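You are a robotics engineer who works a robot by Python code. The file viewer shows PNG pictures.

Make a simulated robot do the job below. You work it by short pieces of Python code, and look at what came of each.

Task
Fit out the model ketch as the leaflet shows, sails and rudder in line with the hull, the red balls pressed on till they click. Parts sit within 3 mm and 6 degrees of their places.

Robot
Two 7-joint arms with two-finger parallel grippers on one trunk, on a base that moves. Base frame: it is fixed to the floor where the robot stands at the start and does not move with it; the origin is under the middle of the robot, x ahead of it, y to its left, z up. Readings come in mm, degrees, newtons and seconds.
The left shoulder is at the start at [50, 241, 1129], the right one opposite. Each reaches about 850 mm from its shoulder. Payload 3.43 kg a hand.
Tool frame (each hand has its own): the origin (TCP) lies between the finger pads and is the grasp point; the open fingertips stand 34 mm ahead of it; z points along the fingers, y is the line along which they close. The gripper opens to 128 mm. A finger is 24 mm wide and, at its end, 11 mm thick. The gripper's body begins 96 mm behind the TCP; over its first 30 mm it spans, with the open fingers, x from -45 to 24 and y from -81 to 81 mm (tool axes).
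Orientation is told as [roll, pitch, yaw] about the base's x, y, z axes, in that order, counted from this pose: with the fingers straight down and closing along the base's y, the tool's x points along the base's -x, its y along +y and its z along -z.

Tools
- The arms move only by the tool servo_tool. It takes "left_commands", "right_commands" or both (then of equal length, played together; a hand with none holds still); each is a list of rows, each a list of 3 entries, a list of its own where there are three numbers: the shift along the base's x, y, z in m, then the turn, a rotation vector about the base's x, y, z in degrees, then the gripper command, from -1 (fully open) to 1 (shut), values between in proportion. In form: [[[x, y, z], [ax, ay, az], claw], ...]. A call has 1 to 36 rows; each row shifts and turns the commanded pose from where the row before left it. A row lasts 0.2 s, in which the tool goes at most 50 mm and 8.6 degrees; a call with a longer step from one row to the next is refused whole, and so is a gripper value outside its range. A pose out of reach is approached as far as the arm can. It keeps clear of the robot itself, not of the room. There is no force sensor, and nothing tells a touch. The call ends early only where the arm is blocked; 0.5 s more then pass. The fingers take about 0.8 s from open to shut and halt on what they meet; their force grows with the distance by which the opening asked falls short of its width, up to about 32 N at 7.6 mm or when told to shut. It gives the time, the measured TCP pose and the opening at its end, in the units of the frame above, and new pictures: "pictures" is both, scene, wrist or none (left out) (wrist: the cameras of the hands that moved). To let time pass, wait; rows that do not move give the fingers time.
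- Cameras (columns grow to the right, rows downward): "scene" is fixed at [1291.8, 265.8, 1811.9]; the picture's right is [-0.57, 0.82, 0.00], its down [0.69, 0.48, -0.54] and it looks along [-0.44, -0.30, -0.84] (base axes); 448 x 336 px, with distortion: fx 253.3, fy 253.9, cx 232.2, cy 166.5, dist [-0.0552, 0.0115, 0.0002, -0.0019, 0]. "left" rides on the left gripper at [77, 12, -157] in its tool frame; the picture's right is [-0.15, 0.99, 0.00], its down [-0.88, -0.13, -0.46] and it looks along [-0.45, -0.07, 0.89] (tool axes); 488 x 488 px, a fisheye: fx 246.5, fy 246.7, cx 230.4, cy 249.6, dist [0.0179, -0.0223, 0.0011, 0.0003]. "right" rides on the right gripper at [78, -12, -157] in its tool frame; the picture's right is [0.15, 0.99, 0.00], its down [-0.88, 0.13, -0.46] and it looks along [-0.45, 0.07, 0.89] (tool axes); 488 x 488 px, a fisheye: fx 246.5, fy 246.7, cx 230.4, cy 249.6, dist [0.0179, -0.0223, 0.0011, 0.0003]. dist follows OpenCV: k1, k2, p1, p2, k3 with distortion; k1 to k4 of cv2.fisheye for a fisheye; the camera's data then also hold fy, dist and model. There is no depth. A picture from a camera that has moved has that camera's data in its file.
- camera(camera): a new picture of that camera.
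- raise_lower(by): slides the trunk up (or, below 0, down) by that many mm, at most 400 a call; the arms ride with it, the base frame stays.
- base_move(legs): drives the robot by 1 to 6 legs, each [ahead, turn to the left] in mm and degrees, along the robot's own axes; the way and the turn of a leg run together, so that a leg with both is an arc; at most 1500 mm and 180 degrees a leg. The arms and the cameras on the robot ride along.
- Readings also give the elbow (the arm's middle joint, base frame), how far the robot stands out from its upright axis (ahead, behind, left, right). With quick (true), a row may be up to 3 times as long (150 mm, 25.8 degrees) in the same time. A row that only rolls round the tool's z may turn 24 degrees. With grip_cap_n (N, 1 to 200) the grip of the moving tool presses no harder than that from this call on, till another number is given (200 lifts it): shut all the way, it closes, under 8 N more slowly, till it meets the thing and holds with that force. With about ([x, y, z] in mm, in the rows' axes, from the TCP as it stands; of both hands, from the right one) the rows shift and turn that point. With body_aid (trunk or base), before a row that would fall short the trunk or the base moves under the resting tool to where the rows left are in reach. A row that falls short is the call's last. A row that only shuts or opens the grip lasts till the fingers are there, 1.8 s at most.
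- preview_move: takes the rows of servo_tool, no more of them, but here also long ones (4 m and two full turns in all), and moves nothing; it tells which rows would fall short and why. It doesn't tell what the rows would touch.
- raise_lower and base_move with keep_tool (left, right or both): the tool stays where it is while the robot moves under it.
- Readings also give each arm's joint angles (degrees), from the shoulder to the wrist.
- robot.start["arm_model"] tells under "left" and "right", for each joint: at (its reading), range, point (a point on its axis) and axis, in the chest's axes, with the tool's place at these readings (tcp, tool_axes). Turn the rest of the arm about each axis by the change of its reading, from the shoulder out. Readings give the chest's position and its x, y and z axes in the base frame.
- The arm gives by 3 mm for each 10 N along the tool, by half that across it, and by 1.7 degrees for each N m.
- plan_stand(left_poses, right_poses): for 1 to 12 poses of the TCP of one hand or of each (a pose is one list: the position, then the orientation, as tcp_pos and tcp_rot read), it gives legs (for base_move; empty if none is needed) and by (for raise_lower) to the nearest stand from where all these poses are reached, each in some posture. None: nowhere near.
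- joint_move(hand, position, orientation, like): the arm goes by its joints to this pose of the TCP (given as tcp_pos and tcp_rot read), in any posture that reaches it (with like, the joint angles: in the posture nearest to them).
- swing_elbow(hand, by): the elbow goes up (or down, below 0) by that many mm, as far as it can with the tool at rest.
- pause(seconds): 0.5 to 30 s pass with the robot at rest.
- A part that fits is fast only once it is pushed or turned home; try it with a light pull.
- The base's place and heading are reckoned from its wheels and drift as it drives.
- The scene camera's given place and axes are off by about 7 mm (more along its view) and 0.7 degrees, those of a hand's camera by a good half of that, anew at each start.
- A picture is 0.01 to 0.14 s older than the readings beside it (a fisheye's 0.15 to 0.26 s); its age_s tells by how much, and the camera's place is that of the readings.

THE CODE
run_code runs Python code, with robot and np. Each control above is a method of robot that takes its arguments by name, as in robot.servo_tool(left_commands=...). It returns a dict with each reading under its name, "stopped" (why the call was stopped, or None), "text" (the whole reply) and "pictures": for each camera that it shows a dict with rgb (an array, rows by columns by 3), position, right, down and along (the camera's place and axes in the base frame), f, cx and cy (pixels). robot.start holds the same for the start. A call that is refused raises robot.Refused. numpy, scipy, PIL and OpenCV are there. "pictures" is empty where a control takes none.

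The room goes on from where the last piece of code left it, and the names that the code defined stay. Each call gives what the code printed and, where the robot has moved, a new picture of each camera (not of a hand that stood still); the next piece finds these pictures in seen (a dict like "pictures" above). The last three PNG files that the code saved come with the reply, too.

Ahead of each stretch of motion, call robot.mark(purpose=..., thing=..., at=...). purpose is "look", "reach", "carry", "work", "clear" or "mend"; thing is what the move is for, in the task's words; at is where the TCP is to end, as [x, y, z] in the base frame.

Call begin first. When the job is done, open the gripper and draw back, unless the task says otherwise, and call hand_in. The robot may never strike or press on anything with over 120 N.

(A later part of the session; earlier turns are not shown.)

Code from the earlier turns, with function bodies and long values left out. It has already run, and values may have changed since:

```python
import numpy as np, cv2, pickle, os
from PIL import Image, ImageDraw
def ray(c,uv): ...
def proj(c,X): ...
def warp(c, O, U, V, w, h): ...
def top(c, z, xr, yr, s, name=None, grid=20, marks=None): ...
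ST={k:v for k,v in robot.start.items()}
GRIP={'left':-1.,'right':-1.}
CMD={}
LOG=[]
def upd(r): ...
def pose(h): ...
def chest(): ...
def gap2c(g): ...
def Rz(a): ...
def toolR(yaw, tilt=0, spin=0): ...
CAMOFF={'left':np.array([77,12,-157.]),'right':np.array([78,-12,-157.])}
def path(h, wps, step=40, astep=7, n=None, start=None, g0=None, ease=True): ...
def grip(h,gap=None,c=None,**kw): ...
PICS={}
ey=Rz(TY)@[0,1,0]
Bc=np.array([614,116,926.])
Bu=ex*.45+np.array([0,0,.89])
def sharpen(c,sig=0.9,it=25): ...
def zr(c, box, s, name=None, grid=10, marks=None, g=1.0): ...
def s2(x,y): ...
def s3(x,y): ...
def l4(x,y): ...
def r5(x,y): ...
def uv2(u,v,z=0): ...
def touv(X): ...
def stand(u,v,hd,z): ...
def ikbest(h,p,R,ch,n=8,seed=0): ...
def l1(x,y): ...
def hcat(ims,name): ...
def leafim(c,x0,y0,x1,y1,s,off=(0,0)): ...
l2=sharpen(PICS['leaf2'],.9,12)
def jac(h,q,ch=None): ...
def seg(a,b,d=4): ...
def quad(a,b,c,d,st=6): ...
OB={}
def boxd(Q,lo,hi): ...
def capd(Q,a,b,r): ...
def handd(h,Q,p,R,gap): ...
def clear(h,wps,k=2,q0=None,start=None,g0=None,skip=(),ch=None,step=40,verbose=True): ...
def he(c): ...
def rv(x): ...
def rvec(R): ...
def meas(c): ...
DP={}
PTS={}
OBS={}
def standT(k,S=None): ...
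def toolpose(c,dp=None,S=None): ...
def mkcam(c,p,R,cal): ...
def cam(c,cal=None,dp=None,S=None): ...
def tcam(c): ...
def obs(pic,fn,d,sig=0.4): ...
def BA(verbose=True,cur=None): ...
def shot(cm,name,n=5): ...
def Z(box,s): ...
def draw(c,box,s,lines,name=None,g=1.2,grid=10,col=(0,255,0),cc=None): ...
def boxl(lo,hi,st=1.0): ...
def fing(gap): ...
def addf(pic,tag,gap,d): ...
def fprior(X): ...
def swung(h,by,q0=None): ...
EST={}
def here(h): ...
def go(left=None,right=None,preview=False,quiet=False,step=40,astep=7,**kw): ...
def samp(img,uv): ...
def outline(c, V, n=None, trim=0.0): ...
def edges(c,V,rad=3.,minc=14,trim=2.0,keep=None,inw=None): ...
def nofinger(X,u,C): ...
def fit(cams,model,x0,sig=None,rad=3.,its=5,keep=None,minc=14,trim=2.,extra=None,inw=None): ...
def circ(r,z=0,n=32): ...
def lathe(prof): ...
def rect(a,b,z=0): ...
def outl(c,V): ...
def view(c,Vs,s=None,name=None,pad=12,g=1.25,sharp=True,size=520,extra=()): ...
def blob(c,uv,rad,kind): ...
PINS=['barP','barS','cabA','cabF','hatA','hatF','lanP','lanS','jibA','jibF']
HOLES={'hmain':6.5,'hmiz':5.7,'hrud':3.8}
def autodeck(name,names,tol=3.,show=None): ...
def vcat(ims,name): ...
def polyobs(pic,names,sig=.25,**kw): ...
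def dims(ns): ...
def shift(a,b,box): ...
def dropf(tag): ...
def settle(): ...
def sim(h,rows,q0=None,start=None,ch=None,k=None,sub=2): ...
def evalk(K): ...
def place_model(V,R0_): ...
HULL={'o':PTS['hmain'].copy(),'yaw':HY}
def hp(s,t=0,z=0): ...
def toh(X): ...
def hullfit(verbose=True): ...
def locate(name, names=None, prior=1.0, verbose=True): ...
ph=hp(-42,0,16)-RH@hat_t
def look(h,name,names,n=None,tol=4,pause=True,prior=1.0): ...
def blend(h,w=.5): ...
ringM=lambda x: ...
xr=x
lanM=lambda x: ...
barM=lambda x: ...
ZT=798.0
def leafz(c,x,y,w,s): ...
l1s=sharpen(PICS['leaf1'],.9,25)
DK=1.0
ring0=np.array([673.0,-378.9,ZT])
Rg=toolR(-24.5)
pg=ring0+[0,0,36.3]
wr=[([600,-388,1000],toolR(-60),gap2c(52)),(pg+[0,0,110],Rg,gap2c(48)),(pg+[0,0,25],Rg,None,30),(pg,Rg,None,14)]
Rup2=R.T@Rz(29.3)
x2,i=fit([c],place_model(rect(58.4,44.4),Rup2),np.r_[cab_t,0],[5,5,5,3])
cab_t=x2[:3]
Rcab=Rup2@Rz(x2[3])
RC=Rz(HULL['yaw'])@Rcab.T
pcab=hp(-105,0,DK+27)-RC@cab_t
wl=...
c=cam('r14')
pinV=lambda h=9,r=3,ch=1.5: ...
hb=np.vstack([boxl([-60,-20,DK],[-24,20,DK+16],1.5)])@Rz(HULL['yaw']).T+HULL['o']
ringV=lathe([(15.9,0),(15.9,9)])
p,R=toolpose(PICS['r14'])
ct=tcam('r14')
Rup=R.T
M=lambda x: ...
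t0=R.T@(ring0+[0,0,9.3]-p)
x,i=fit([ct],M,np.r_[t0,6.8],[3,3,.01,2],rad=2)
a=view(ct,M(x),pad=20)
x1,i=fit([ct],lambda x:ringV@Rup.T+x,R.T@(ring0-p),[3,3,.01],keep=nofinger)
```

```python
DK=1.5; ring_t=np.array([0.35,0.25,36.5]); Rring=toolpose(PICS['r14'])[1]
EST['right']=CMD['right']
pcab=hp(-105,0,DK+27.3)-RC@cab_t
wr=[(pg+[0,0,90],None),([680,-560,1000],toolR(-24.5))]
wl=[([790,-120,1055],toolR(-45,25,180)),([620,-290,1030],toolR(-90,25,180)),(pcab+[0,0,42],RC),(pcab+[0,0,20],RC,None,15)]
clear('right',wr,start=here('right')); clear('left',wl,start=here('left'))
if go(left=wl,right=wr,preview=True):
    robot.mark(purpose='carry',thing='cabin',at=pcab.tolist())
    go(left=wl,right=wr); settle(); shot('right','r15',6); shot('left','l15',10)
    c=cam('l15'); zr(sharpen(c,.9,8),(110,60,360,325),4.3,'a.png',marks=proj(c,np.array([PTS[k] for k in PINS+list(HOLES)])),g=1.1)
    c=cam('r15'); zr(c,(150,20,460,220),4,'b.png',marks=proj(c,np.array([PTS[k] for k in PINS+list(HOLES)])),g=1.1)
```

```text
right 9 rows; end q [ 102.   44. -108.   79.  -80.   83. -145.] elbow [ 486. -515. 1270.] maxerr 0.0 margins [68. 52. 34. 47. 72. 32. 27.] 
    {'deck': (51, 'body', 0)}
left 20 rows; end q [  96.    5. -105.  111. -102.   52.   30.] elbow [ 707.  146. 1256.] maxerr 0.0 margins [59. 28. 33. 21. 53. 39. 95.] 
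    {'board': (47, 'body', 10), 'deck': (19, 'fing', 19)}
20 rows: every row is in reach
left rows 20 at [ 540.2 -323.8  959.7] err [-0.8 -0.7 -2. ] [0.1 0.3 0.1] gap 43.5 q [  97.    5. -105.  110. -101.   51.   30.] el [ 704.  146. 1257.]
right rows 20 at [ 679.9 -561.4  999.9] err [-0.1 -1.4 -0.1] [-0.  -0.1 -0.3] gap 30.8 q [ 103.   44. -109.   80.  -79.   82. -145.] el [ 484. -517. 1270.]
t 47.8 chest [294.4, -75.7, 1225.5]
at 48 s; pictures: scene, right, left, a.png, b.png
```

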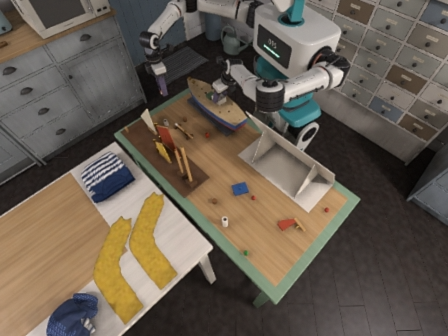

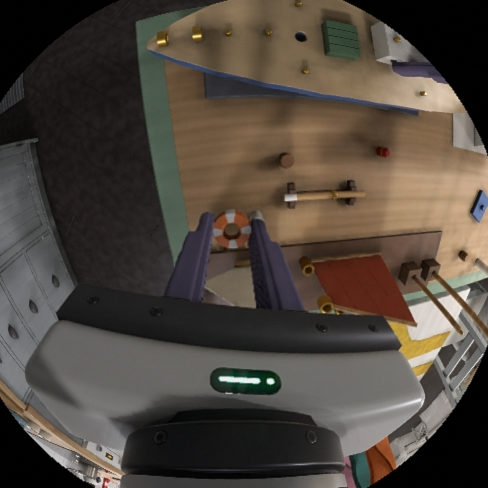

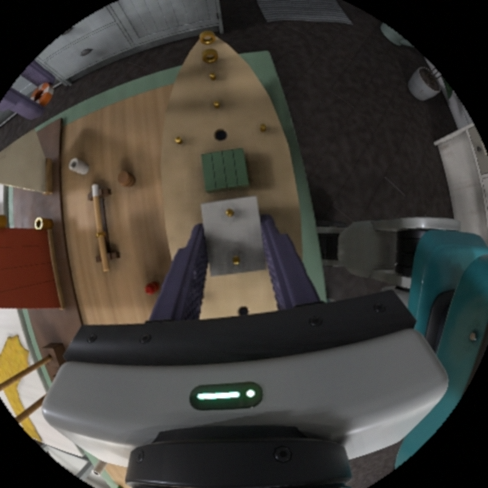

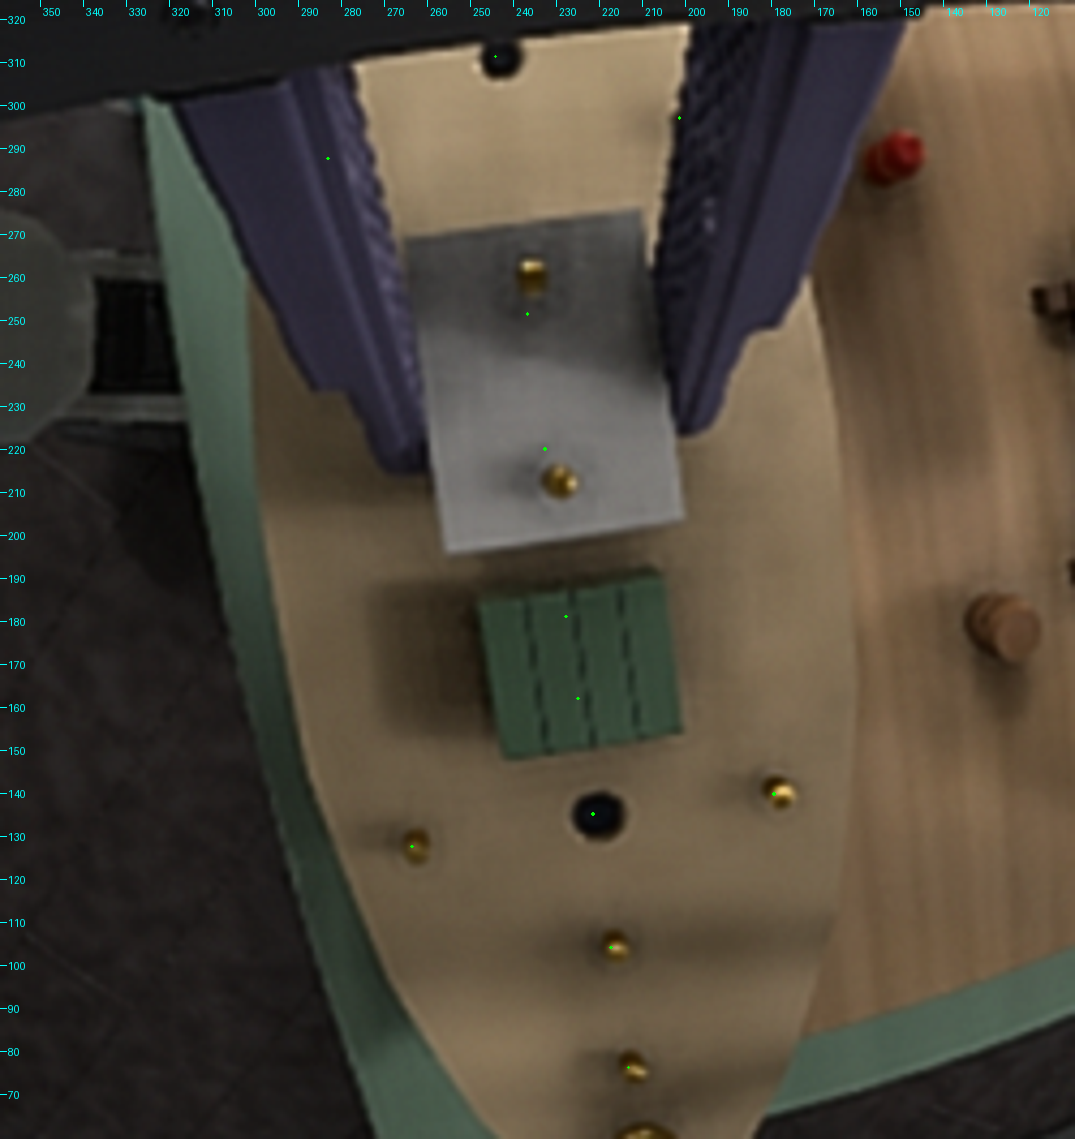

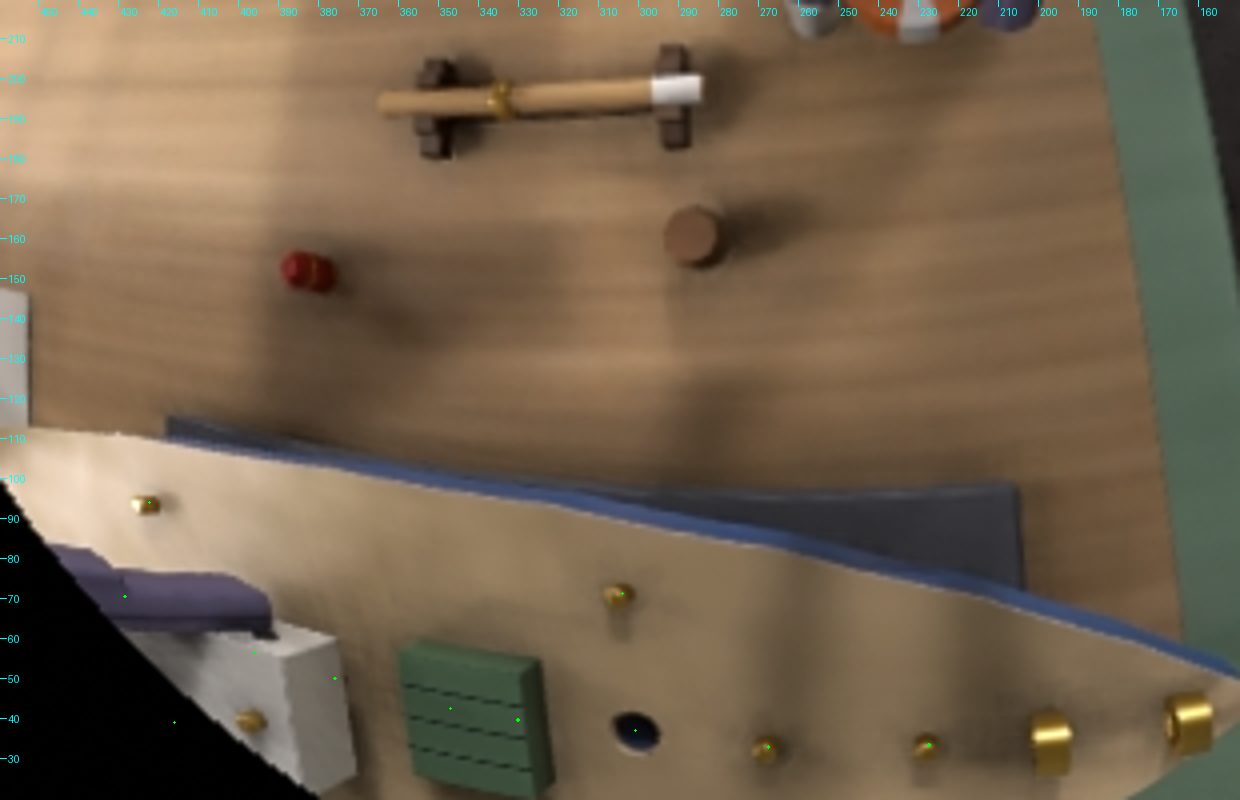

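```python
print(autodeck('l15',['hmain','lanP','lanS','jibA','jibF'])); print(autodeck('r15',['hmain','lanP','barP','jibA','jibF']))
z=Z((110,60,360,325),4.3); obs('l15',z,{'red':(894,157),'bar1top':(1013,630),'hmiz':(501,58)},.5)
z=Z((150,20,460,220),4); obs('r15',z,{'red':(309,271),'bar1top':(691,235),'bowend':(379,103)},.5)
for k in('hull1','r3','r4','r5','r6','r8','l15','r15'): OBS.pop((k,'bar1top'),None)
barV=lathe([(9.1,0),(11.2,8.6),(11.2,17.2),(9.1,25.8)])
def silobs(pic,name,V,X,sig=.3,**kw):
    # landmark = point X of a rigid shape V (given about X), from its outline
    c=cam(pic); v=ray(c,proj(c,X)); a=np.cross(v,[0.3,0.9,0.1]); a/=np.linalg.norm(a); b=np.cross(v,a)
    x,i=fit([c],lambda x:V+X+x[0]*a+x[1]*b,[0,0],[4,4],**kw); OBS[(pic,name)]=(proj(c,X+x[0]*a+x[1]*b),sig); return x.round(1),i['mad']
PTS['bar1']=np.array([660.7,-474.4,811.])
for k in('hull1','hull2','r3','r4','r5','r6','r8','r11','r12','r14','r15','l15'): silobs(k,'bar1',barV-[0,0,12.9],PTS['bar1'],minc=8)
SD,RES=BA(); hullfit()
for k in('l15','r15'): print(k,DP[k],{b[1]:v.round(1).tolist() for b,v in RES.items() if b[0]==k})
cl,cr=cam('l15'),cam('r15')
M=lambda x:rect(58.2,44.2)@Rz(HULL['yaw']+x[3]).T+hp(*x[:3])
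x,i=fit([cl],M,[-105,0,48,0],[3,3,3,3]); print('cabin top',x,i['mad'],i['sd'],'from hand',toh(cl['p']+cl['Rt']@cab_t))
cb=boxl([-29,-22,-28],[29,22,0],1.5)@Rz(HULL['yaw']+x[3]).T+hp(*x[:3])
hcat([view(cl,M(x)),draw(cr,(360,15,430,75),9,[cb])],'a.png')
```

```text
{'hmain': [-1.4, -0.5], 'lanP': [-0.9, 0.2], 'lanS': [-1.0, -0.0], 'jibA': [-1.1, 0.0], 'jibF': [-0.8, -0.2]}
{'hmain': [-0.3, 0.0], 'lanP': [0.6, -0.9], 'barP': [-0.2, -0.6], 'jibA': [0.2, -0.5], 'jibF': [0.5, -0.8]}
rms px 0.24 big {('hull1', 'sternP'): [-2.0, -0.0], ('hull1', 'roof3'): [1.3, -0.0], ('hull1', 'woodFL'): [1.3, 0.9]}
left [ 4.23 -0.82 -4.36  0.25  0.04  0.43] [0.72 0.6  0.75 0.14 0.15 0.1 ]
right [ 2.82 -0.63 -8.2  -0.04 -0.1   0.27] [0.39 0.37 0.7  0.07 0.08 0.06]
scene [-5.73 -0.99 -5.73 -0.04 -0.21  0.02] [3.72 3.64 3.48 0.2  0.22 0.11]
stand 0 [-0.95 -0.12 -0.17] [1.03 0.78 0.11]
{'o': array([ 514.31, -435.65,  902.01]), 'yaw': np.float64(-103.72772394803863)} {'hmain': [-0.1, 0.4, -0.2], 'hmiz': [-180.2, 0.1, -0.5], 'hrud': [-255.3, 0.1, -0.0], 'barP': [-159.8, 39.8, 4.6], 'barS': [-159.9, -40.6, 4.6], 'cabA': [-119.7, -0.1, 4.2], 'cabF': [-89.5, -0.1, 4.7], 'hatA': [-51.6, -0.3, 5.2], 'hatF': [-31.7, -0.0, 4.7], 'lanP': [0.3, 43.0, 5.4], 'lanS': [0.4, -43.2, 4.6], 'jibA': [35.5, -0.3, 5.0], 'jibF': [75.3, -0.2, 5.2]}
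l15 [-0.55  0.39 -0.07  0.01  0.   -0.01] {'hmain': [0.1, 0.4], 'lanP': [0.0, -0.2], 'lanS': [-0.1, -0.1], 'jibA': [0.1, -0.1], 'jibF': [0.1, -0.0], 'red': [0.2, -0.4], 'hmiz': [0.2, 0.2], 'bar1': [-0.2, 0.2]}
r15 [ 0.4  -0.31  0.08 -0.    0.   -0.05] {'hmain': [0.1, -0.1], 'lanP': [-0.1, 0.2], 'barP': [0.1, 0.1], 'jibA': [0.0, 0.0], 'jibF': [-0.0, -0.1], 'red': [0.1, 0.1], 'bowend': [-0.3, 0.1], 'bar1': [-0.1, -0.1]}
cabin top [-105.48   -1.52   46.45    0.5 ] 0.15 [0.05 0.06 0.28 0.15] from hand [-105.1    -1.21   46.56]
at 48 s; pictures: a.png
```

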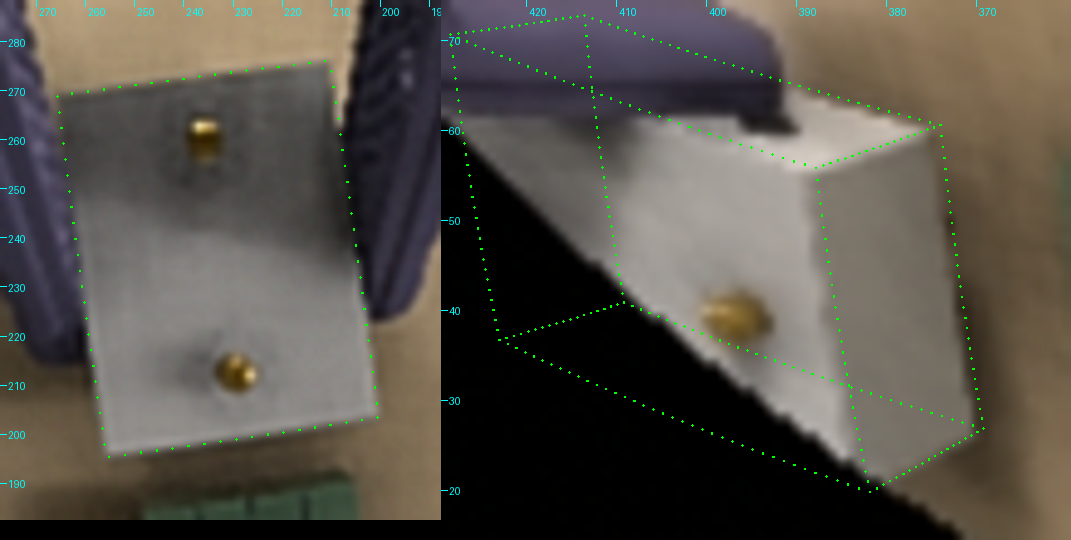

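```python
def sethand(h,name,X,yaw):
    # remember part pose (hull frame X, yaw) in the tool frame
    p,R=toolpose(PICS[name]); EST[h]=(p,R); return R.T@(hp(*X)-p), R.T@Rz(HULL['yaw']+yaw)
def target(t,Rp,X,yaw=0):
    R=Rz(HULL['yaw']+yaw)@Rp.T; return hp(*X)-R@t,R
cab_t,Rcab=sethand('left','l15',x[:3],x[3]); blend('left',.7)
pcab,RC=target(cab_t,Rcab,[-105,0,DK+27.5])
go(left=[(pcab+[0,0,13],RC,None,8)])
DL=['hmain','lanP','lanS','jibA','jibF']
p,R=look('left','l16',DL); print(toh(p+R@cab_t),rvec(R@RC.T))
```

```text
left rows 1 at [ 540.6 -323.4  956.2] err [-1.   0.1  0.9] [-0.1  0.1 -0. ] gap 43.5 q [  96.    5. -106.  110. -101.   51.   29.] el [ 708.  146. 1254.]
t 49.0 chest [294.5, -75.5, 1225.4]
l16 5 pts rms 0.12 dp [ 0.96  0.19 -0.3   0.01 -0.02  0.01] vs cmd [ 0.17 -0.13 -0.08]
[-104.9     0.18   41.93] [-0.03  0.08  0.01]
at 49 s; pictures: scene, left
```

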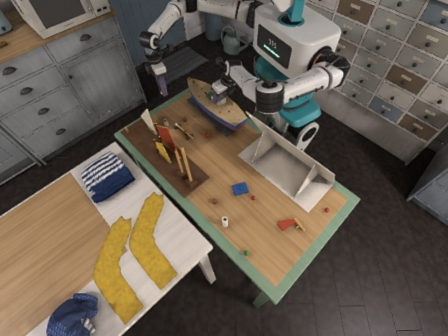

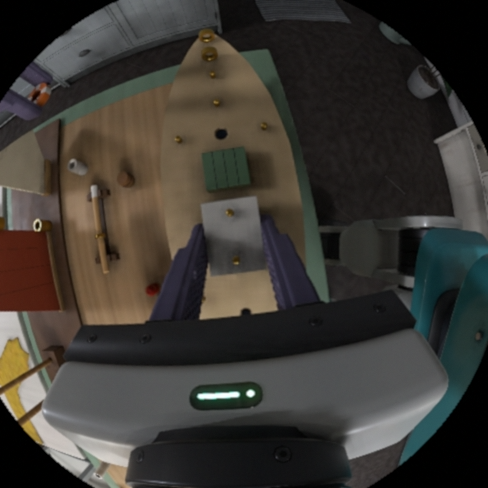

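```python
blend('left')
go(left=[(pcab+[0,0,-0.5],RC,None,3.5)])
p,R=look('left','l17',DL); print(toh(p+R@cab_t),rvec(R@RC.T))
cl=cam('l17'); x,i=fit([cl],M,[-105,0,29,0],[3,3,3,3]); print('cabin top',x,i['mad'],i['sd'])
shot('right','r17',4); DP['r17']=DP['r15']; cb=boxl([-29,-22,-27.5],[29,22,0],1.5)@Rz(HULL['yaw']).T+hp(-105,0,29)
draw(cam('r17'),(320,15,430,85),9,[cb],'a.png');
```

```text
left rows 5 at [ 542.  -323.9  942.1] err [ 0.4 -0.4  0.3] [-0.   0.1  0.1] gap 43.5 q [  95.    4. -107.  109. -103.   50.   29.] el [ 706.  144. 1243.]
t 50.8 chest [294.5, -75.6, 1225.4]
l17 5 pts rms 0.16 dp [ 0.17  0.44 -0.48  0.01 -0.01 -0.  ] vs cmd [0.33 0.38 0.25]
[-105.45    0.23   28.75] [-0.    0.06  0.02]
cabin top [-105.41    0.22   28.71   -0.13] 0.18 [0.05 0.06 0.29 0.17]
at 51 s; pictures: scene, left, a.png
```

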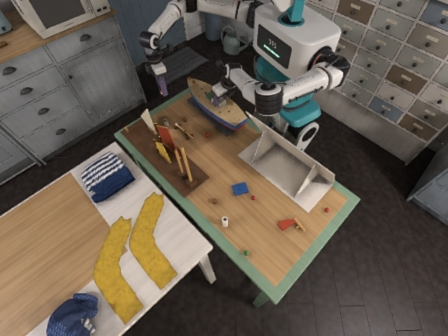

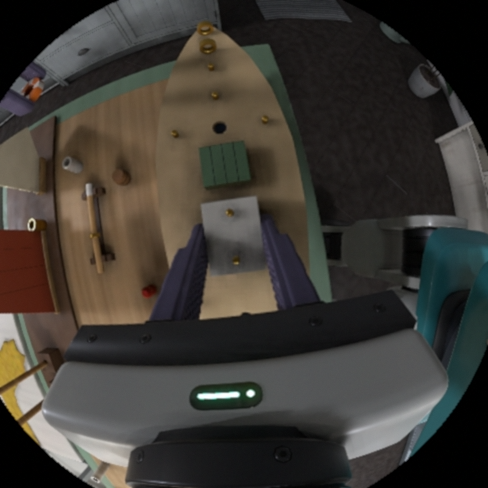

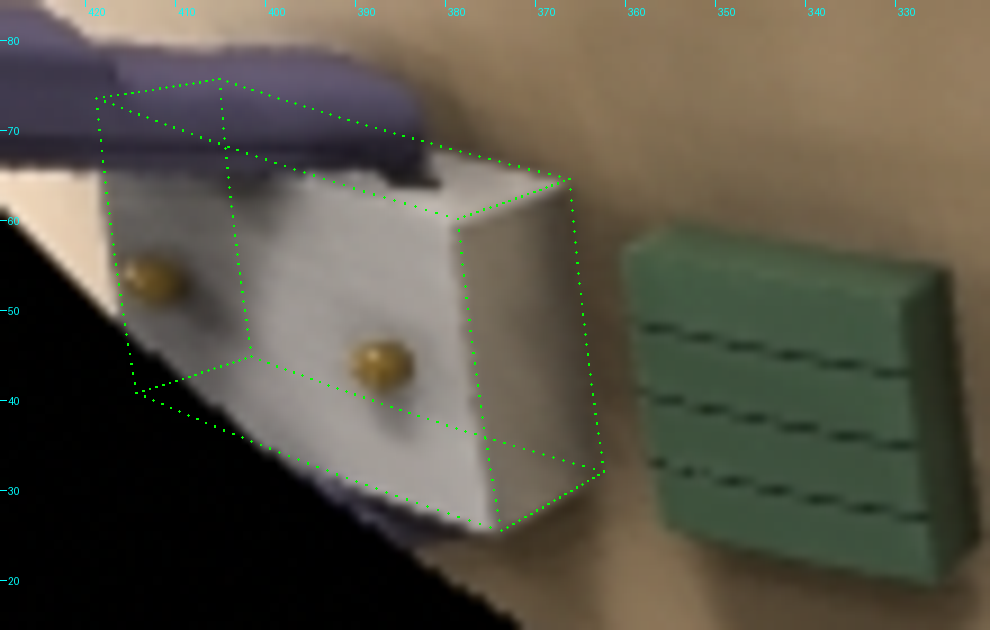

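```python
obs('l8',None,{'green':proj(cam('l8'),PTS['green'])}); del OBS[('l8','green')]
cams=[cam(k) for k in('r4','r5','hull2','hull1')]
roofM=lambda x:rect(x[4],x[5])@Rz(x[3]).T+x[:3]
x,i=fit(cams,roofM,[837.4,-4.1,807.5,-41,64,50],[3,3,3,3,2,2]); print('roof',x,i['mad'],i['sd']); xro=x
knM=lambda x:lathe([(x[2],xro[2]),(x[2],x[3])])+[x[0],x[1],0]
x,i=fit(cams[:2],knM,[837.4,-4.1,6,815],[1,1,2,3],rad=2); print('knob',x,i['mad'],i['sd'])
hcat([view(cams[1],[roofM(xro),knM(x)]),view(cam('l8'),[roofM(xro),knM(x)])],'a.png')
Rro=toolR(xro[3],5,180); pro=np.array([xro[0],xro[1],ZT+3.2])-Rro[:,2]*34
blend('left',0)
wl=[(pcab+[0,0,45],None),([640,-270,1030],toolR(-90,20,180)),([800,-110,1030],toolR(-55,10,180),gap2c(68)),(pro+[0,0,110],Rro),(pro+[0,0,45],Rro,None,30)]
o=clear('left',wl,start=here('left'),g0=gap2c(60)); clear('left',[(pro,Rro)],q0=o[-1][0],start=o[-1][2:4],g0=gap2c(68));
```

```text
roof [837.24  -4.4  808.08 -38.74  63.97  49.92] 0.09 [0.23 0.35 0.43 0.27 0.22 0.2 ]
knob [837.51  -4.67   6.24 815.33] 0.12 [0.24 0.35 0.21 0.8 ]
left 17 rows; end q [  96.   52. -119.  101.  -94.   61.   34.] elbow [ 652.  389. 1239.] maxerr 0.0 margins [ 61.  28.  28.  32.  64.  43. 138.] 
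    {'board': (49, 'body', 8), 'deck': (22, 'fing', 0)}
left 3 rows; end q [  91.   49. -121.   98.  -97.   56.   35.] elbow [ 660.  378. 1219.] maxerr 0.0 margins [ 75.  72.  26.  44.  67.  55. 137.] 
    {'board': (54, 'fore', 2)}
at 51 s; pictures: a.png
```

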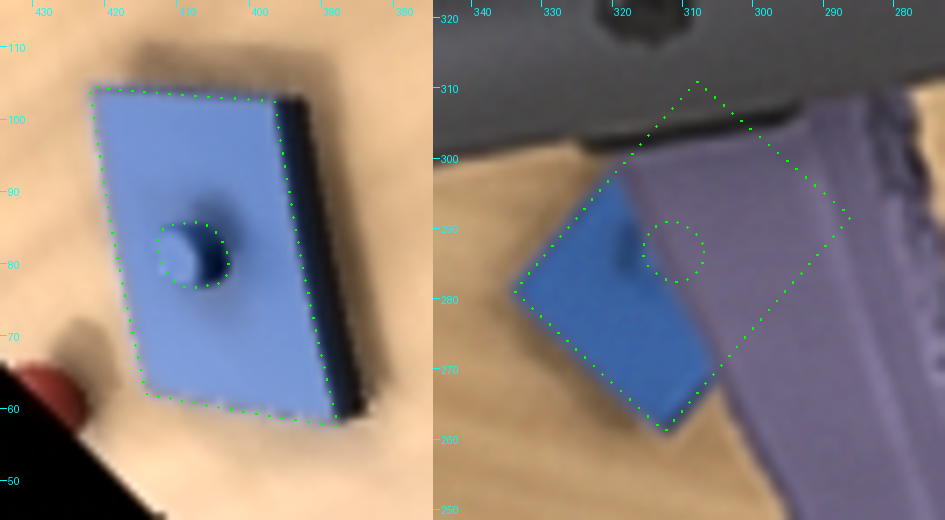

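```python
robot.mark(purpose='clear',thing='cabin',at=(pcab+[0,0,45]).tolist())
grip('left',gap=62)
wl=[(pcab+[0,0,45],None),([640,-270,1030],toolR(-90,20,180)),([800,-110,1030],toolR(-55,10,180),gap2c(68)),(pro+[0,0,110],Rro),(pro+[0,0,25],Rro,None,30)]
robot.mark(purpose='reach',thing='roof',at=pro.tolist())
go(left=wl); settle(); shot('left','l18',8); shot('right','r18',5); DP['r18']=DP['r15']
c=cam('l18'); M=lambda x:rect(64,50)@Rz(x[3]).T+x[:3]
x,i=fit([c],M,xro[:4],[4,4,3,3]); print('roof',x,i['mad'],i['sd']); a=view(c,M(x),pad=30)
c=cam('r18'); M2=lambda x:rect(58,44)@Rz(HULL['yaw']+x[3]).T+hp(*x[:3])
x2,i=fit([c],M2,[-105,0,29,0],[3,3,1,3]); print('cabin',x2,i['mad']); hcat([a,view(c,M2(x2))],'a.png')
```

```text
left gap 61.7 [541.9, -324.0, 942.2] None
left rows 18 at [835.6  -2.9 860.2] err [ 0.7 -0.4  0.1] [ 0.  -0.1 -0. ] gap 67.6 q [  96.   50. -121.  100.  -95.   59.   34.] el [ 659.  381. 1233.]
t 56.1 chest [294.7, -76.5, 1222.7]
roof [838.11  -5.49 808.79 -38.9 ] 0.18 [0.1  0.11 0.36 0.17]
cabin [-104.98   -0.29   29.88   -0.12] 0.1
at 57 s; pictures: scene, left, a.png
```

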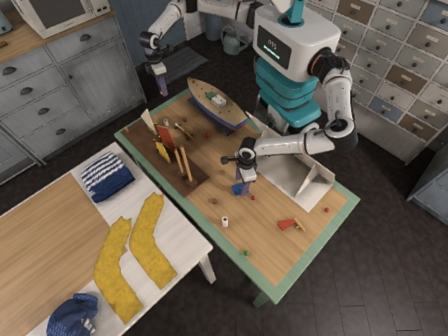

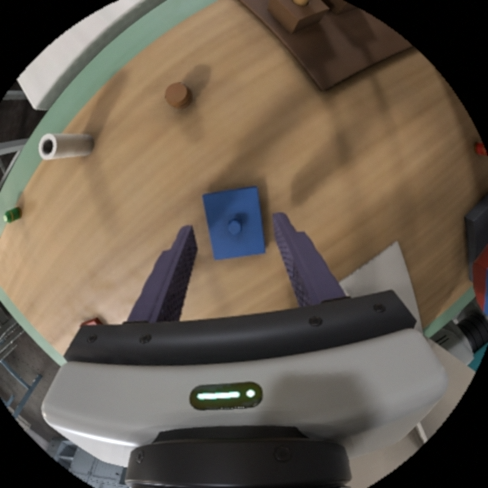

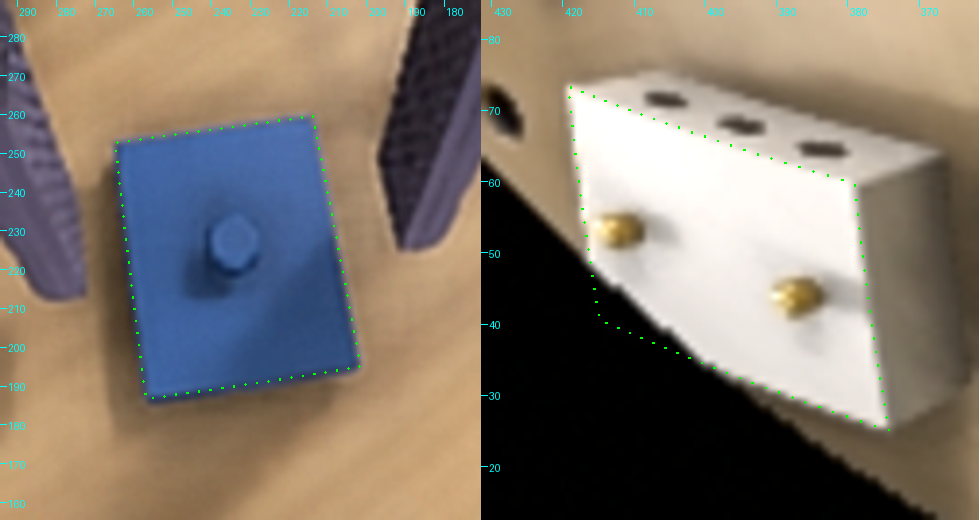

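```python
EST['left']=toolpose(PICS['l18']); blend('left',.7)
Rro=toolR(x[3],5,180); pro=np.array([x[0],x[1],x[2]-10+3.2])-Rro[:,2]*34
go(left=[(pro,Rro,gap2c(62),12)])
grip('left',c=1); settle(); shot('left','l19',8)
p,R=toolpose(PICS['l19']); ct=tcam('l19'); Rp=R.T@Rz(x[3]); t0=R.T@(x[:3]-p)
y,i=fit([ct],lambda y:rect(64,50)@(Rp@Rz(y[3])).T+y[:3],np.r_[t0,0],[3,3,1,3]); print(t0,y,i['mad'])
roof_t=y[:3]; Rroof=Rp@Rz(y[3])
prf,RF=target(roof_t,Rroof,[-105,0,39.5])
wl=[(pro+[0,0,120],None),([790,-130,1040],toolR(-60,5,180)),([620,-295,1035],toolR(-92,5,180)),(prf+[0,0,42],RF),(prf+[0,0,17],RF,None,15)]
clear('left',wl,start=here('left'))
if 48<ST['left_finger_gap']<51 and go(left=wl,preview=True):
    robot.mark(purpose='carry',thing='roof',at=prf.tolist())
    go(left=wl); p,R=look('left','l20',DL); shot('right','r20',5); DP['r20']=DP['r15']
    cl,cr=cam('l20'),cam('r20'); M=lambda x:rect(64,50)@Rz(HULL['yaw']+x[3]).T+hp(*x[:3]); x0=np.r_[toh(p+R@roof_t),0]; print('by hand',x0)
    x,i=fit([cl],M,x0,[3,3,1,3]); print('left',x,i['mad'])
    x,i=fit([cl,cr],M,x0,[3,3,3,3],keep=nofinger); print('both',x,i['mad'],i['sd']); hcat([view(cl,M(x)),view(cr,M(x))],'a.png')
```

```text
left rows 4 at [836.5  -4.6 838.1] err [ 0.7 -1.   2.2] [ 0.1 -0.1  0.1] gap 62.5 q [  92.   49. -122.   98.  -96.   56.   35.] el [ 663.  375. 1222.]
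t 57.7 chest [294.7, -76.4, 1222.7]
left gap 49.4 [836.5, -4.7, 838.0] None
[-0.58 -0.49 28.05] [ 1.1   0.08 24.58  0.5 ] 0.38
left 18 rows; end q [ 103.  -10. -102.   92.  -79.   71.   18.] elbow [ 677.   74. 1289.] maxerr 0.0 margins [ 59.  13.  26.  39.  69.  38. 138.] 
    {'board': (62, 'body', 5), 'deck': (44, 'fing', 17)}
18 rows: every row is in reach
left rows 18 at [ 540.5 -329.3  982.8] err [ 0.4  1.2 -0.1] [0.1 0.2 0.2] gap 49.2 q [ 103.   -9. -102.   92.  -78.   71.   17.] el [ 677.   76. 1288.]
t 63.3 chest [294.7, -76.5, 1221.3]
l20 5 pts rms 0.17 dp [-0.19 -0.4  -0.19  0.    0.   -0.01] vs cmd [0.38 0.62 0.38]
by hand [-105.69    0.13   56.88    0.  ]
left [-106.17    0.06   56.07   -0.38] 0.33
both [-105.89    0.04   57.02    0.  ] 0.39 [0.11 0.11 0.25 0.22]
at 64 s; pictures: scene, left, a.png
```

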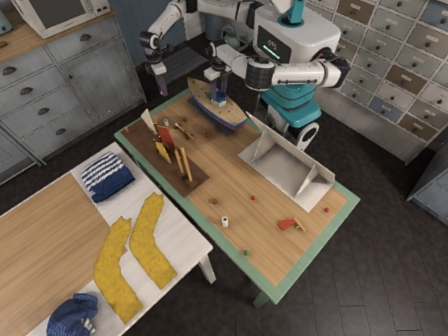

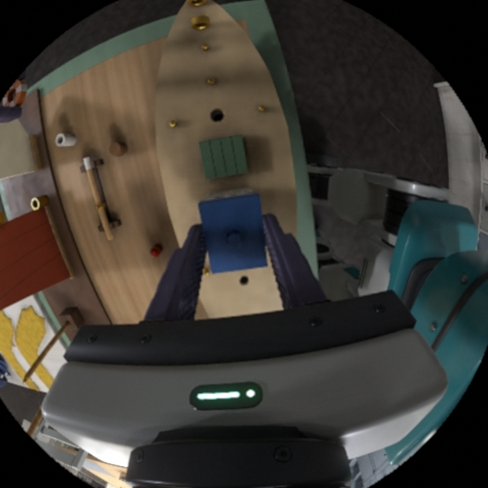

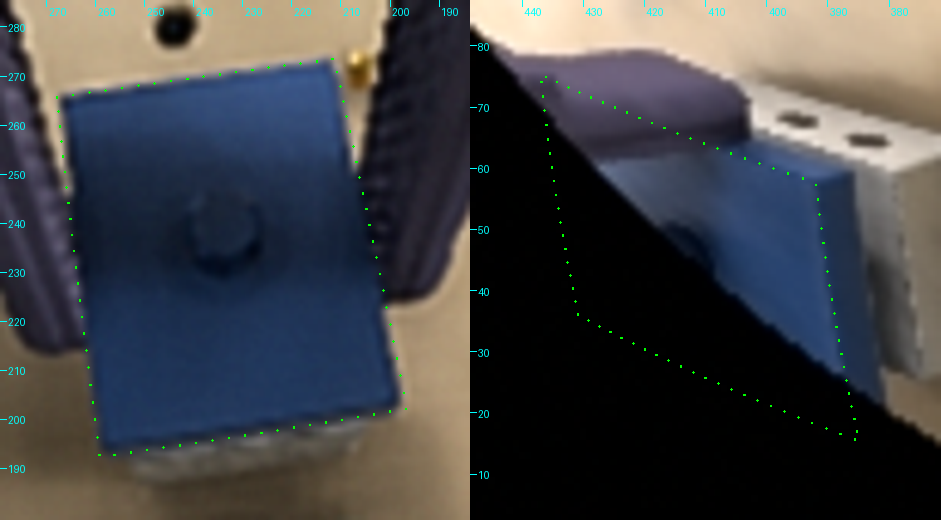

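```python
def infov(X,u,C): return (np.hypot(u[:,0]-230.4,u[:,1]-249.6)<276)
def kp(X,u,C): return infov(X,u,C)&nofinger(X,u,C)
def boxV(a,b,h): return np.vstack([rect(a,b,0),rect(a,b,-h)])
PM=lambda V:(lambda x:V@Rz(HULL['yaw']+x[3]).T+hp(*x[:3]))
MB=PM(boxV(64,50,10))
x,i=fit([cl],MB,x0,[3,3,5,3],keep=infov); print('left',x,i['mad'],i['sd'])
x,i=fit([cl,cr],MB,x0,[3,3,5,3],keep=kp); print('both',x,i['mad'],i['sd'])
ln=boxl([-32,-25,-10],[32,25,0],1.5); hcat([view(cl,MB(x),extra=[PM(ln)(x)]),view(cr,MB(x),extra=[PM(ln)(x)])],'a.png')
c=cam('l18'); y,i=fit([c],lambda x:boxV(64,50,10)@Rz(x[3]).T+x[:3],xro[:4],[4,4,3,3]); print('roof on table',y,i['mad'])
p9,R9=toolpose(PICS['l19']); y,i=fit([tcam('l19')],lambda y:boxV(64,50,10)@(Rp@Rz(y[3])).T+y[:3],np.r_[t0,0],[3,3,4,3]); print(y,i['mad'],p9+R9@y[:3],toh(p+R@y[:3]))
```

```text
left [-108.03    0.29   52.84   -0.34] 0.17 [0.11 0.06 0.29 0.15]
both [-108.18    0.39   52.39   -0.22] 0.2 [0.11 0.07 0.24 0.16]
roof on table [837.67  -5.05 807.75 -38.91] 0.11
[-1.14 -0.15 27.44  0.13] 0.14 [837.42  -5.38 809.35] [-107.66    0.37   53.83]
at 64 s; pictures: a.png
```

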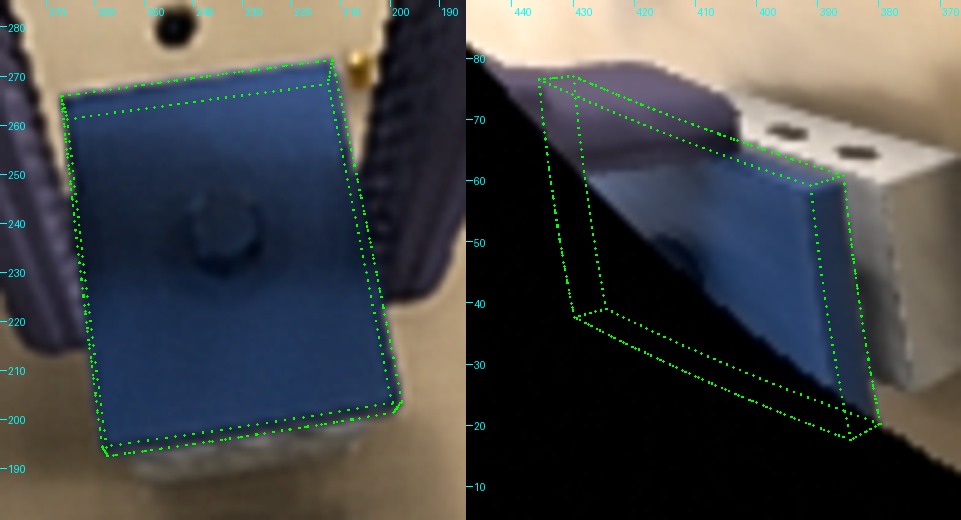

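```python
roof_t,Rroof=sethand('left','l20',[-108.0,.35,52.8],-.2); blend('left',.7)
prf,RF=target(roof_t,Rroof,[-105.2,0,39.5])
go(left=[(prf+[0,0,11],RF,None,8)])
p,R=look('left','l21',DL); e=toh(p+R@roof_t); print(e,rvec(R@RF.T))
if np.hypot(e[0]+105.2,e[1])<0.9:
    blend('left'); go(left=[(prf+[0,0,-.7],RF,None,3.5)])
    p,R=look('left','l22',DL); print(toh(p+R@roof_t),rvec(R@RF.T))
    shot('right','r22',5); DP['r22']=DP['r15']; cl,cr=cam('l22'),cam('r22')
    x,i=fit([cl,cr],MB,np.r_[toh(p+R@roof_t),0],[3,3,5,3],keep=kp); print('both',x,i['mad']); hcat([view(cl,MB(x)),view(cr,MB(x),extra=[PM(ln)(x)])],'a.png')
```

```text
left rows 1 at [ 540.5 -333.2  980.5] err [ 1.1 -0.7 -0.5] [-0.  -0.  -0.1] gap 49.2 q [ 103.  -10. -102.   92.  -79.   71.   17.] el [ 677.   71. 1285.]
t 64.4 chest [294.6, -76.6, 1221.3]
l21 5 pts rms 0.13 dp [-1.01 -0.21 -0.12  0.    0.01 -0.05] vs cmd [ 0.03 -0.21 -0.36]
[-104.99    0.07   50.14] [-0.02  0.02 -0.2 ]
left rows 5 at [ 539.5 -333.5  970.1] err [ 0.1 -1.   0.8] [-0.  -0.  -0.1] gap 49.2 q [ 102.  -10. -103.   92.  -80.   70.   18.] el [ 678.   70. 1280.]
t 66.1 chest [294.6, -76.4, 1221.2]
l22 5 pts rms 0.15 dp [ 0.18  0.19 -0.11  0.   -0.01 -0.01] vs cmd [ 0.32 -0.5   0.26]
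[-104.79    0.43   39.06] [-0.01  0.01 -0.18]
both [-104.57    0.3    40.06   -0.23] 0.21
at 67 s; pictures: scene, left, a.png
```

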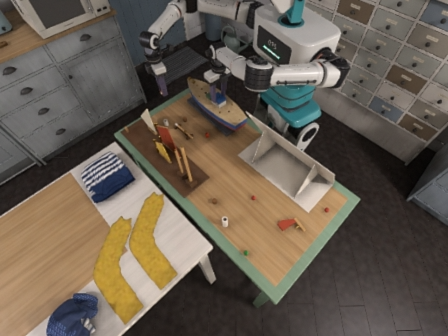

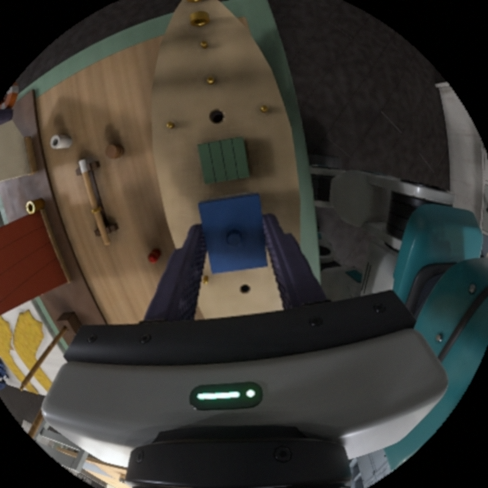

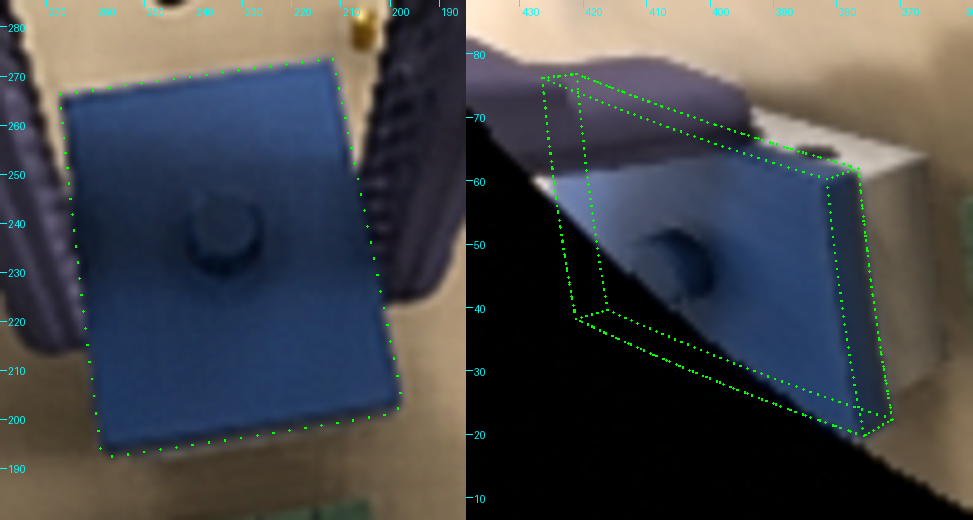

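```python
def go(left=None,right=None,preview=False,step=40,astep=7,delay={},**kw):
    rs={};ends={}; W={h:w for h,w in(('left',left),('right',right)) if w is not None}
    for h,w in W.items(): rs[h],ends[h]=path(h,w,step,astep,start=here(h))
    N=max(len(v)+delay.get(h,0) for h,v in rs.items())
    for h,w in W.items():
        d=delay.get(h,0); rs[h],ends[h]=path(h,w,step,astep,n=N-d,start=here(h)); rs[h]=[[[0,0,0],[0,0,0],GRIP[h]]]*d+rs[h]
    if preview:
        if len(rs)==2: print('hands apart',apart(rs))
        r=robot.preview_move(**{h+'_commands':v[:36] for h,v in rs.items()}); print(N,'rows:',r['text']); return 'short' not in r['text']
    for i in range(0,N,36):
        r=upd(robot.servo_tool(**{h+'_commands':v[i:i+36] for h,v in rs.items()},**kw))
        if r['stopped']: print('STOPPED',r['stopped']); break
    for h in rs:
        GRIP[h]=ends[h][2]; CMD[h]=ends[h][:2]; EST[h]=CMD[h]
        p,R=pose(h); LOG.append((h,ST['time_s'],CMD[h],(p,R),ST[h+'_joint angles'],chest()))
        if r['stopped'] or np.linalg.norm(p-ends[h][0])>12: EST.pop(h)
        print(h,N,'rows at',p,'err',np.round(p-ends[h][0],1),np.round(rvec(R@ends[h][1].T),1),'gap',ST[h+'_finger_gap'],'q',np.round(ST[h+'_joint angles']),'el',touv(ST[h+'_elbow']).round())
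    return r
def armpts(h,pts,p,R,gap):
    T=np.vstack([boxl([-12,s*(gap/2+7)-7,-96],[12,s*(gap/2+7)+7,34],12) for s in(1,-1)]+[boxl([-45,-85,-175],[30,85,-94],15)])
    A=[(T@R.T+p,0),(seg([40,0,-185],CAMOFF[h]+[3,0,-12],10)@R.T+p,28),(seg([0,0,-170],[0,0,-236],10)@R.T+p,48),(seg(pts[3],pts[5],15),52),(seg(pts[1],pts[3],15),60)]
    return A
def apart(rs):
    o={h:sim(h,v) for h,v in rs.items()}; best=(1e9,)
    for i in range(len(o['left'])):
        q,pts,p,R,e=o['left'][i]; q2,pts2,p2,R2,e=o['right'][i]
        for k,(Q,r) in enumerate(armpts('left',pts,p,R,(1-rs['left'][i][2])*64)):
            d=handd('right',Q,p2,R2,(1-rs['right'][i][2])*64); d['fore']=capd(Q,pts2[3],pts2[5],52); d['upper']=capd(Q,pts2[1],pts2[3],60)
            for nm,v in d.items():
                if v.min()-r<best[0]: best=(round(v.min()-r),k,nm,i)
    return best
cams=[cam(k) for k in('r4','r5','r6','l8','l18')]
x,i=fit(cams,lambda x:barV+x,[951,-61,ZT],[4,4,1],minc=8,keep=infov); print('bar2',x,i['mad']); bar2=x
hcat([view(c,barV+x,size=250,pad=5) for c in cams],'a.png')
OB['cabin']=PM(boxl([-32,-25,-38],[32,25,0],4))([-105,0,40,0]); OB['slvL']=seg([1008,34,798],[1008,34,862]); OB['ball1']=seg([844,67,798],[844,67,818])
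Rb2=toolR(-15,20,180); pb2=np.array([bar2[0],bar2[1],ZT+13])-Rb2[:,2]*28
EST['left']=CMD['left']; EST['right']=toolpose(PICS['r15']); blend('right',.6)
wl=[(prf+[0,0,45],None),([640,-270,1040],toolR(-90,8,180)),([800,-100,1030],toolR(-45,15,180),gap2c(44)),(pb2+[-15,0,90],Rb2),(pb2+[0,0,35],Rb2,None,30)]
o=clear('left',wl,start=here('left'),g0=gap2c(64)); clear('left',[(pb2,Rb2)],q0=o[-1][0],start=o[-1][2:4],g0=gap2c(44))
RR=toolR(-103.7); prg=hp(-104.8,0.2,40)-RR@ring_t
wr=[([570,-400,1030],toolR(-85)),(prg+[0,0,35],RR),(prg+[0,0,17],RR,None,15)]
clear('right',wr,start=here('right')); go(left=wl,right=wr,delay={'right':6},preview=True)
```

```text
bar2 [952.73 -60.46 798.77] 0.2
left 18 rows; end q [  93.   39. -118.   84. -104.   52.   60.] elbow [ 686.  331. 1224.] maxerr 0.0 margins [ 58.  14.  29.  32.  60.  41. 111.] 
    {'board': (50, 'body', 9), 'main': (68, 'body', 17), 'deck': (52, 'fing', 0), 'cabin': (16, 'fing', 0), 'slvL': (73, 'fing', 17)}
left 1 rows; end q [  89.   38. -119.   81. -106.   49.   62.] elbow [ 690.  322. 1206.] maxerr 0.0 margins [ 81.  61.  28.  63.  58.  66. 110.] 
    {'board': (72, 'fore', 0), 'main': (68, 'body', 0), 'slvL': (72, 'fing', 0)}
right 14 rows; end q [ 113.   41. -112.  131.  -81.   74.  -14.] elbow [ 488. -501. 1310.] maxerr 0.0 margins [55. 64. 35. 13. 83. 32. 33.] 
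    {'deck': (56, 'fing', 13), 'cabin': (24, 'fing', 13)}
hands apart (114, 1, 'cam', 0)
20 rows: every row is in reach
at 67 s; pictures: scene, a.png
```

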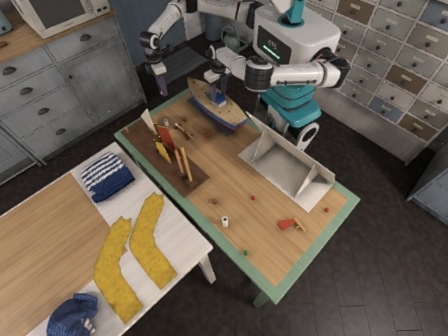

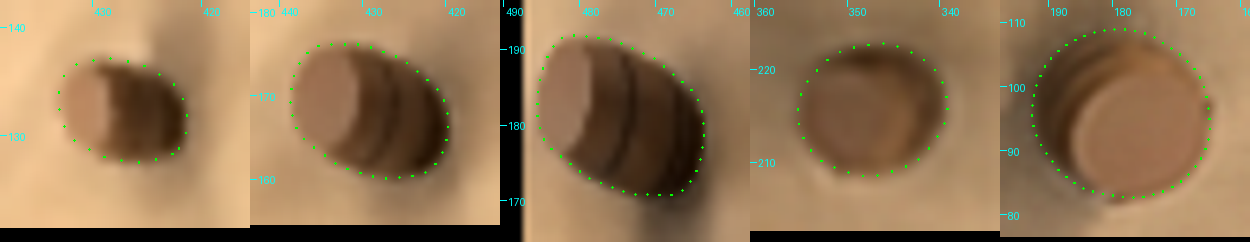

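```python
robot.mark(purpose='clear',thing='roof',at=(prf+[0,0,45]).tolist())
grip('left',gap=64)
wl=wl+[(pb2+[0,0,.5],Rb2,None,16)]
robot.mark(purpose='carry',thing='life ring (right hand); the left hand reaches for a barrel',at=prg.tolist())
go(left=wl,right=wr,delay={'right':6})
DR=['barP','barS','hmiz','hrud','jibA']
p,R=look('right','r23',['barP','barS','hmiz','hrud']); shot('left','l23',8)
cr=cam('r23'); ct=tcam('r23'); Rup=Rring.T
x1,i=fit([ct],lambda x:circ(7.7)@Rup.T+x,[.4,.4,27.2],[3,3,.01],rad=2); print('inner',x1,i['mad'])
print('ring',toh(p+R@ring_t))
x,i=fit([cr],MB,[-104.8,.2,40,0],[2,2,1,2],keep=kp); print('roof',x,i['mad'],i['n'])
cl=cam('l23'); y,i=fit([cl],lambda x:barV+x,bar2,[4,4,1],minc=8,keep=kp); print('bar2',y,i['mad'])
hcat([view(cr,[MB(x),circ(7.7)+p+R@x1],pad=8),view(cl,barV+y,pad=25)],'a.png')
```

```text
left gap 63.8 [539.8, -333.4, 969.9] None
left 21 rows at [943.2 -60.4 837.2] err [-0.3 -2.4 -0.6] [ 0.2 -0.2 -0.2] gap 44.1 q [  89.   37. -120.   81. -106.   49.   62.] el [ 688.  321. 1208.]
right 21 rows at [ 538.7 -333.7  996.2] err [-0.4  0.5  0.7] [0.2 0.1 0.1] gap 30.8 q [ 112.   41. -112.  131.  -81.   74.  -14.] el [ 488. -501. 1308.]
r23 4 pts rms 0.16 dp [-0.24  0.17 -0.84 -0.01  0.01 -0.04] vs cmd [-0.55  0.05 -0.81]
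inner [ 0.99  0.11 27.2 ] 0.29
ring [-104.8    -0.44   56.19]
roof [-104.42    0.04   40.74   -0.38] 0.17 59
bar2 [953.32 -60.56 798.88] 0.14
at 73 s; pictures: scene, right, left, a.png
```

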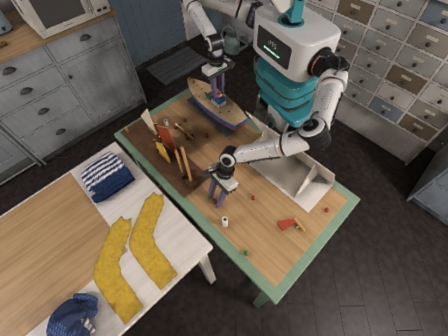

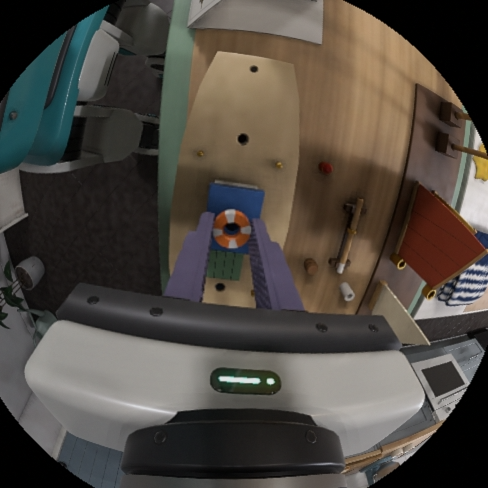

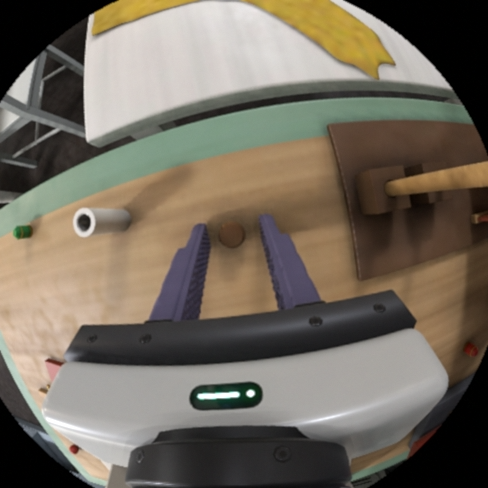

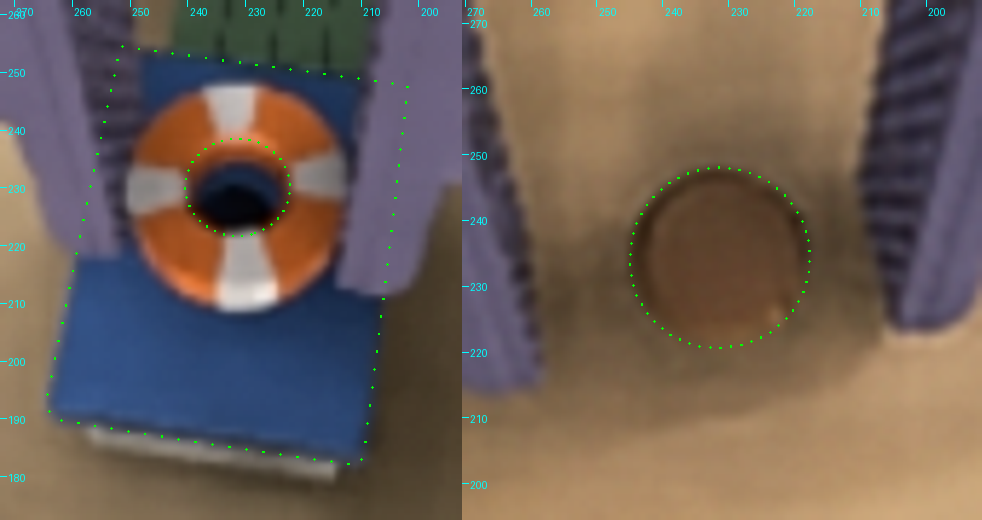

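```python
blend('right'); prg=hp(-104.6,0.1,40.2)-RR@ring_t
EST['left']=toolpose(PICS['l23']); blend('left',.5); pb2=np.array([y[0],y[1],ZT+13.5])-Rb2[:,2]*28
go(right=[(prg+[0,0,10],RR,None,6),(prg+[0,0,-.5],RR,None,4)],left=[(pb2,Rb2,gap2c(32))])
grip('left',c=1)
p,R=look('right','r24',['barP','barS','hmiz','hrud']); print('ring',toh(p+R@ring_t)); shot('left','l24',8)
cl=cam('l24'); y,i=fit([cl],lambda x:barV+x,y,[4,4,.3],minc=8,keep=kp); print('bar2',y,i['mad'],i['n'])
hcat([view(cam('r24'),[ringV+hp(-104.6,.1,40.2)],pad=20),view(cl,barV+y,pad=20)],'a.png')
```

```text
left 5 rows at [943.2 -58.6 839.4] err [-0.9 -0.5  1.6] [ 0.1  0.1 -0.1] gap 36.0 q [  89.   38. -120.   81. -106.   49.   62.] el [ 693.  322. 1206.]
right 5 rows at [ 537.6 -334.   977.5] err [-1.3  0.3 -0.7] [-0.3 -0.1  0. ] gap 30.8 q [ 110.   41. -113.  131.  -84.   73.  -13.] el [ 492. -502. 1300.]
left gap 21.3 [945.0, -59.4, 838.5] None
r24 4 pts rms 0.21 dp [ 0.69  0.79  0.11  0.   -0.01 -0.03] vs cmd [-0.44  0.74 -0.22]
ring [-105.04   -0.39   39.48]
bar2 [953.65 -60.81 798.84] 0.16 69
at 76 s; pictures: scene, right, left, a.png
```

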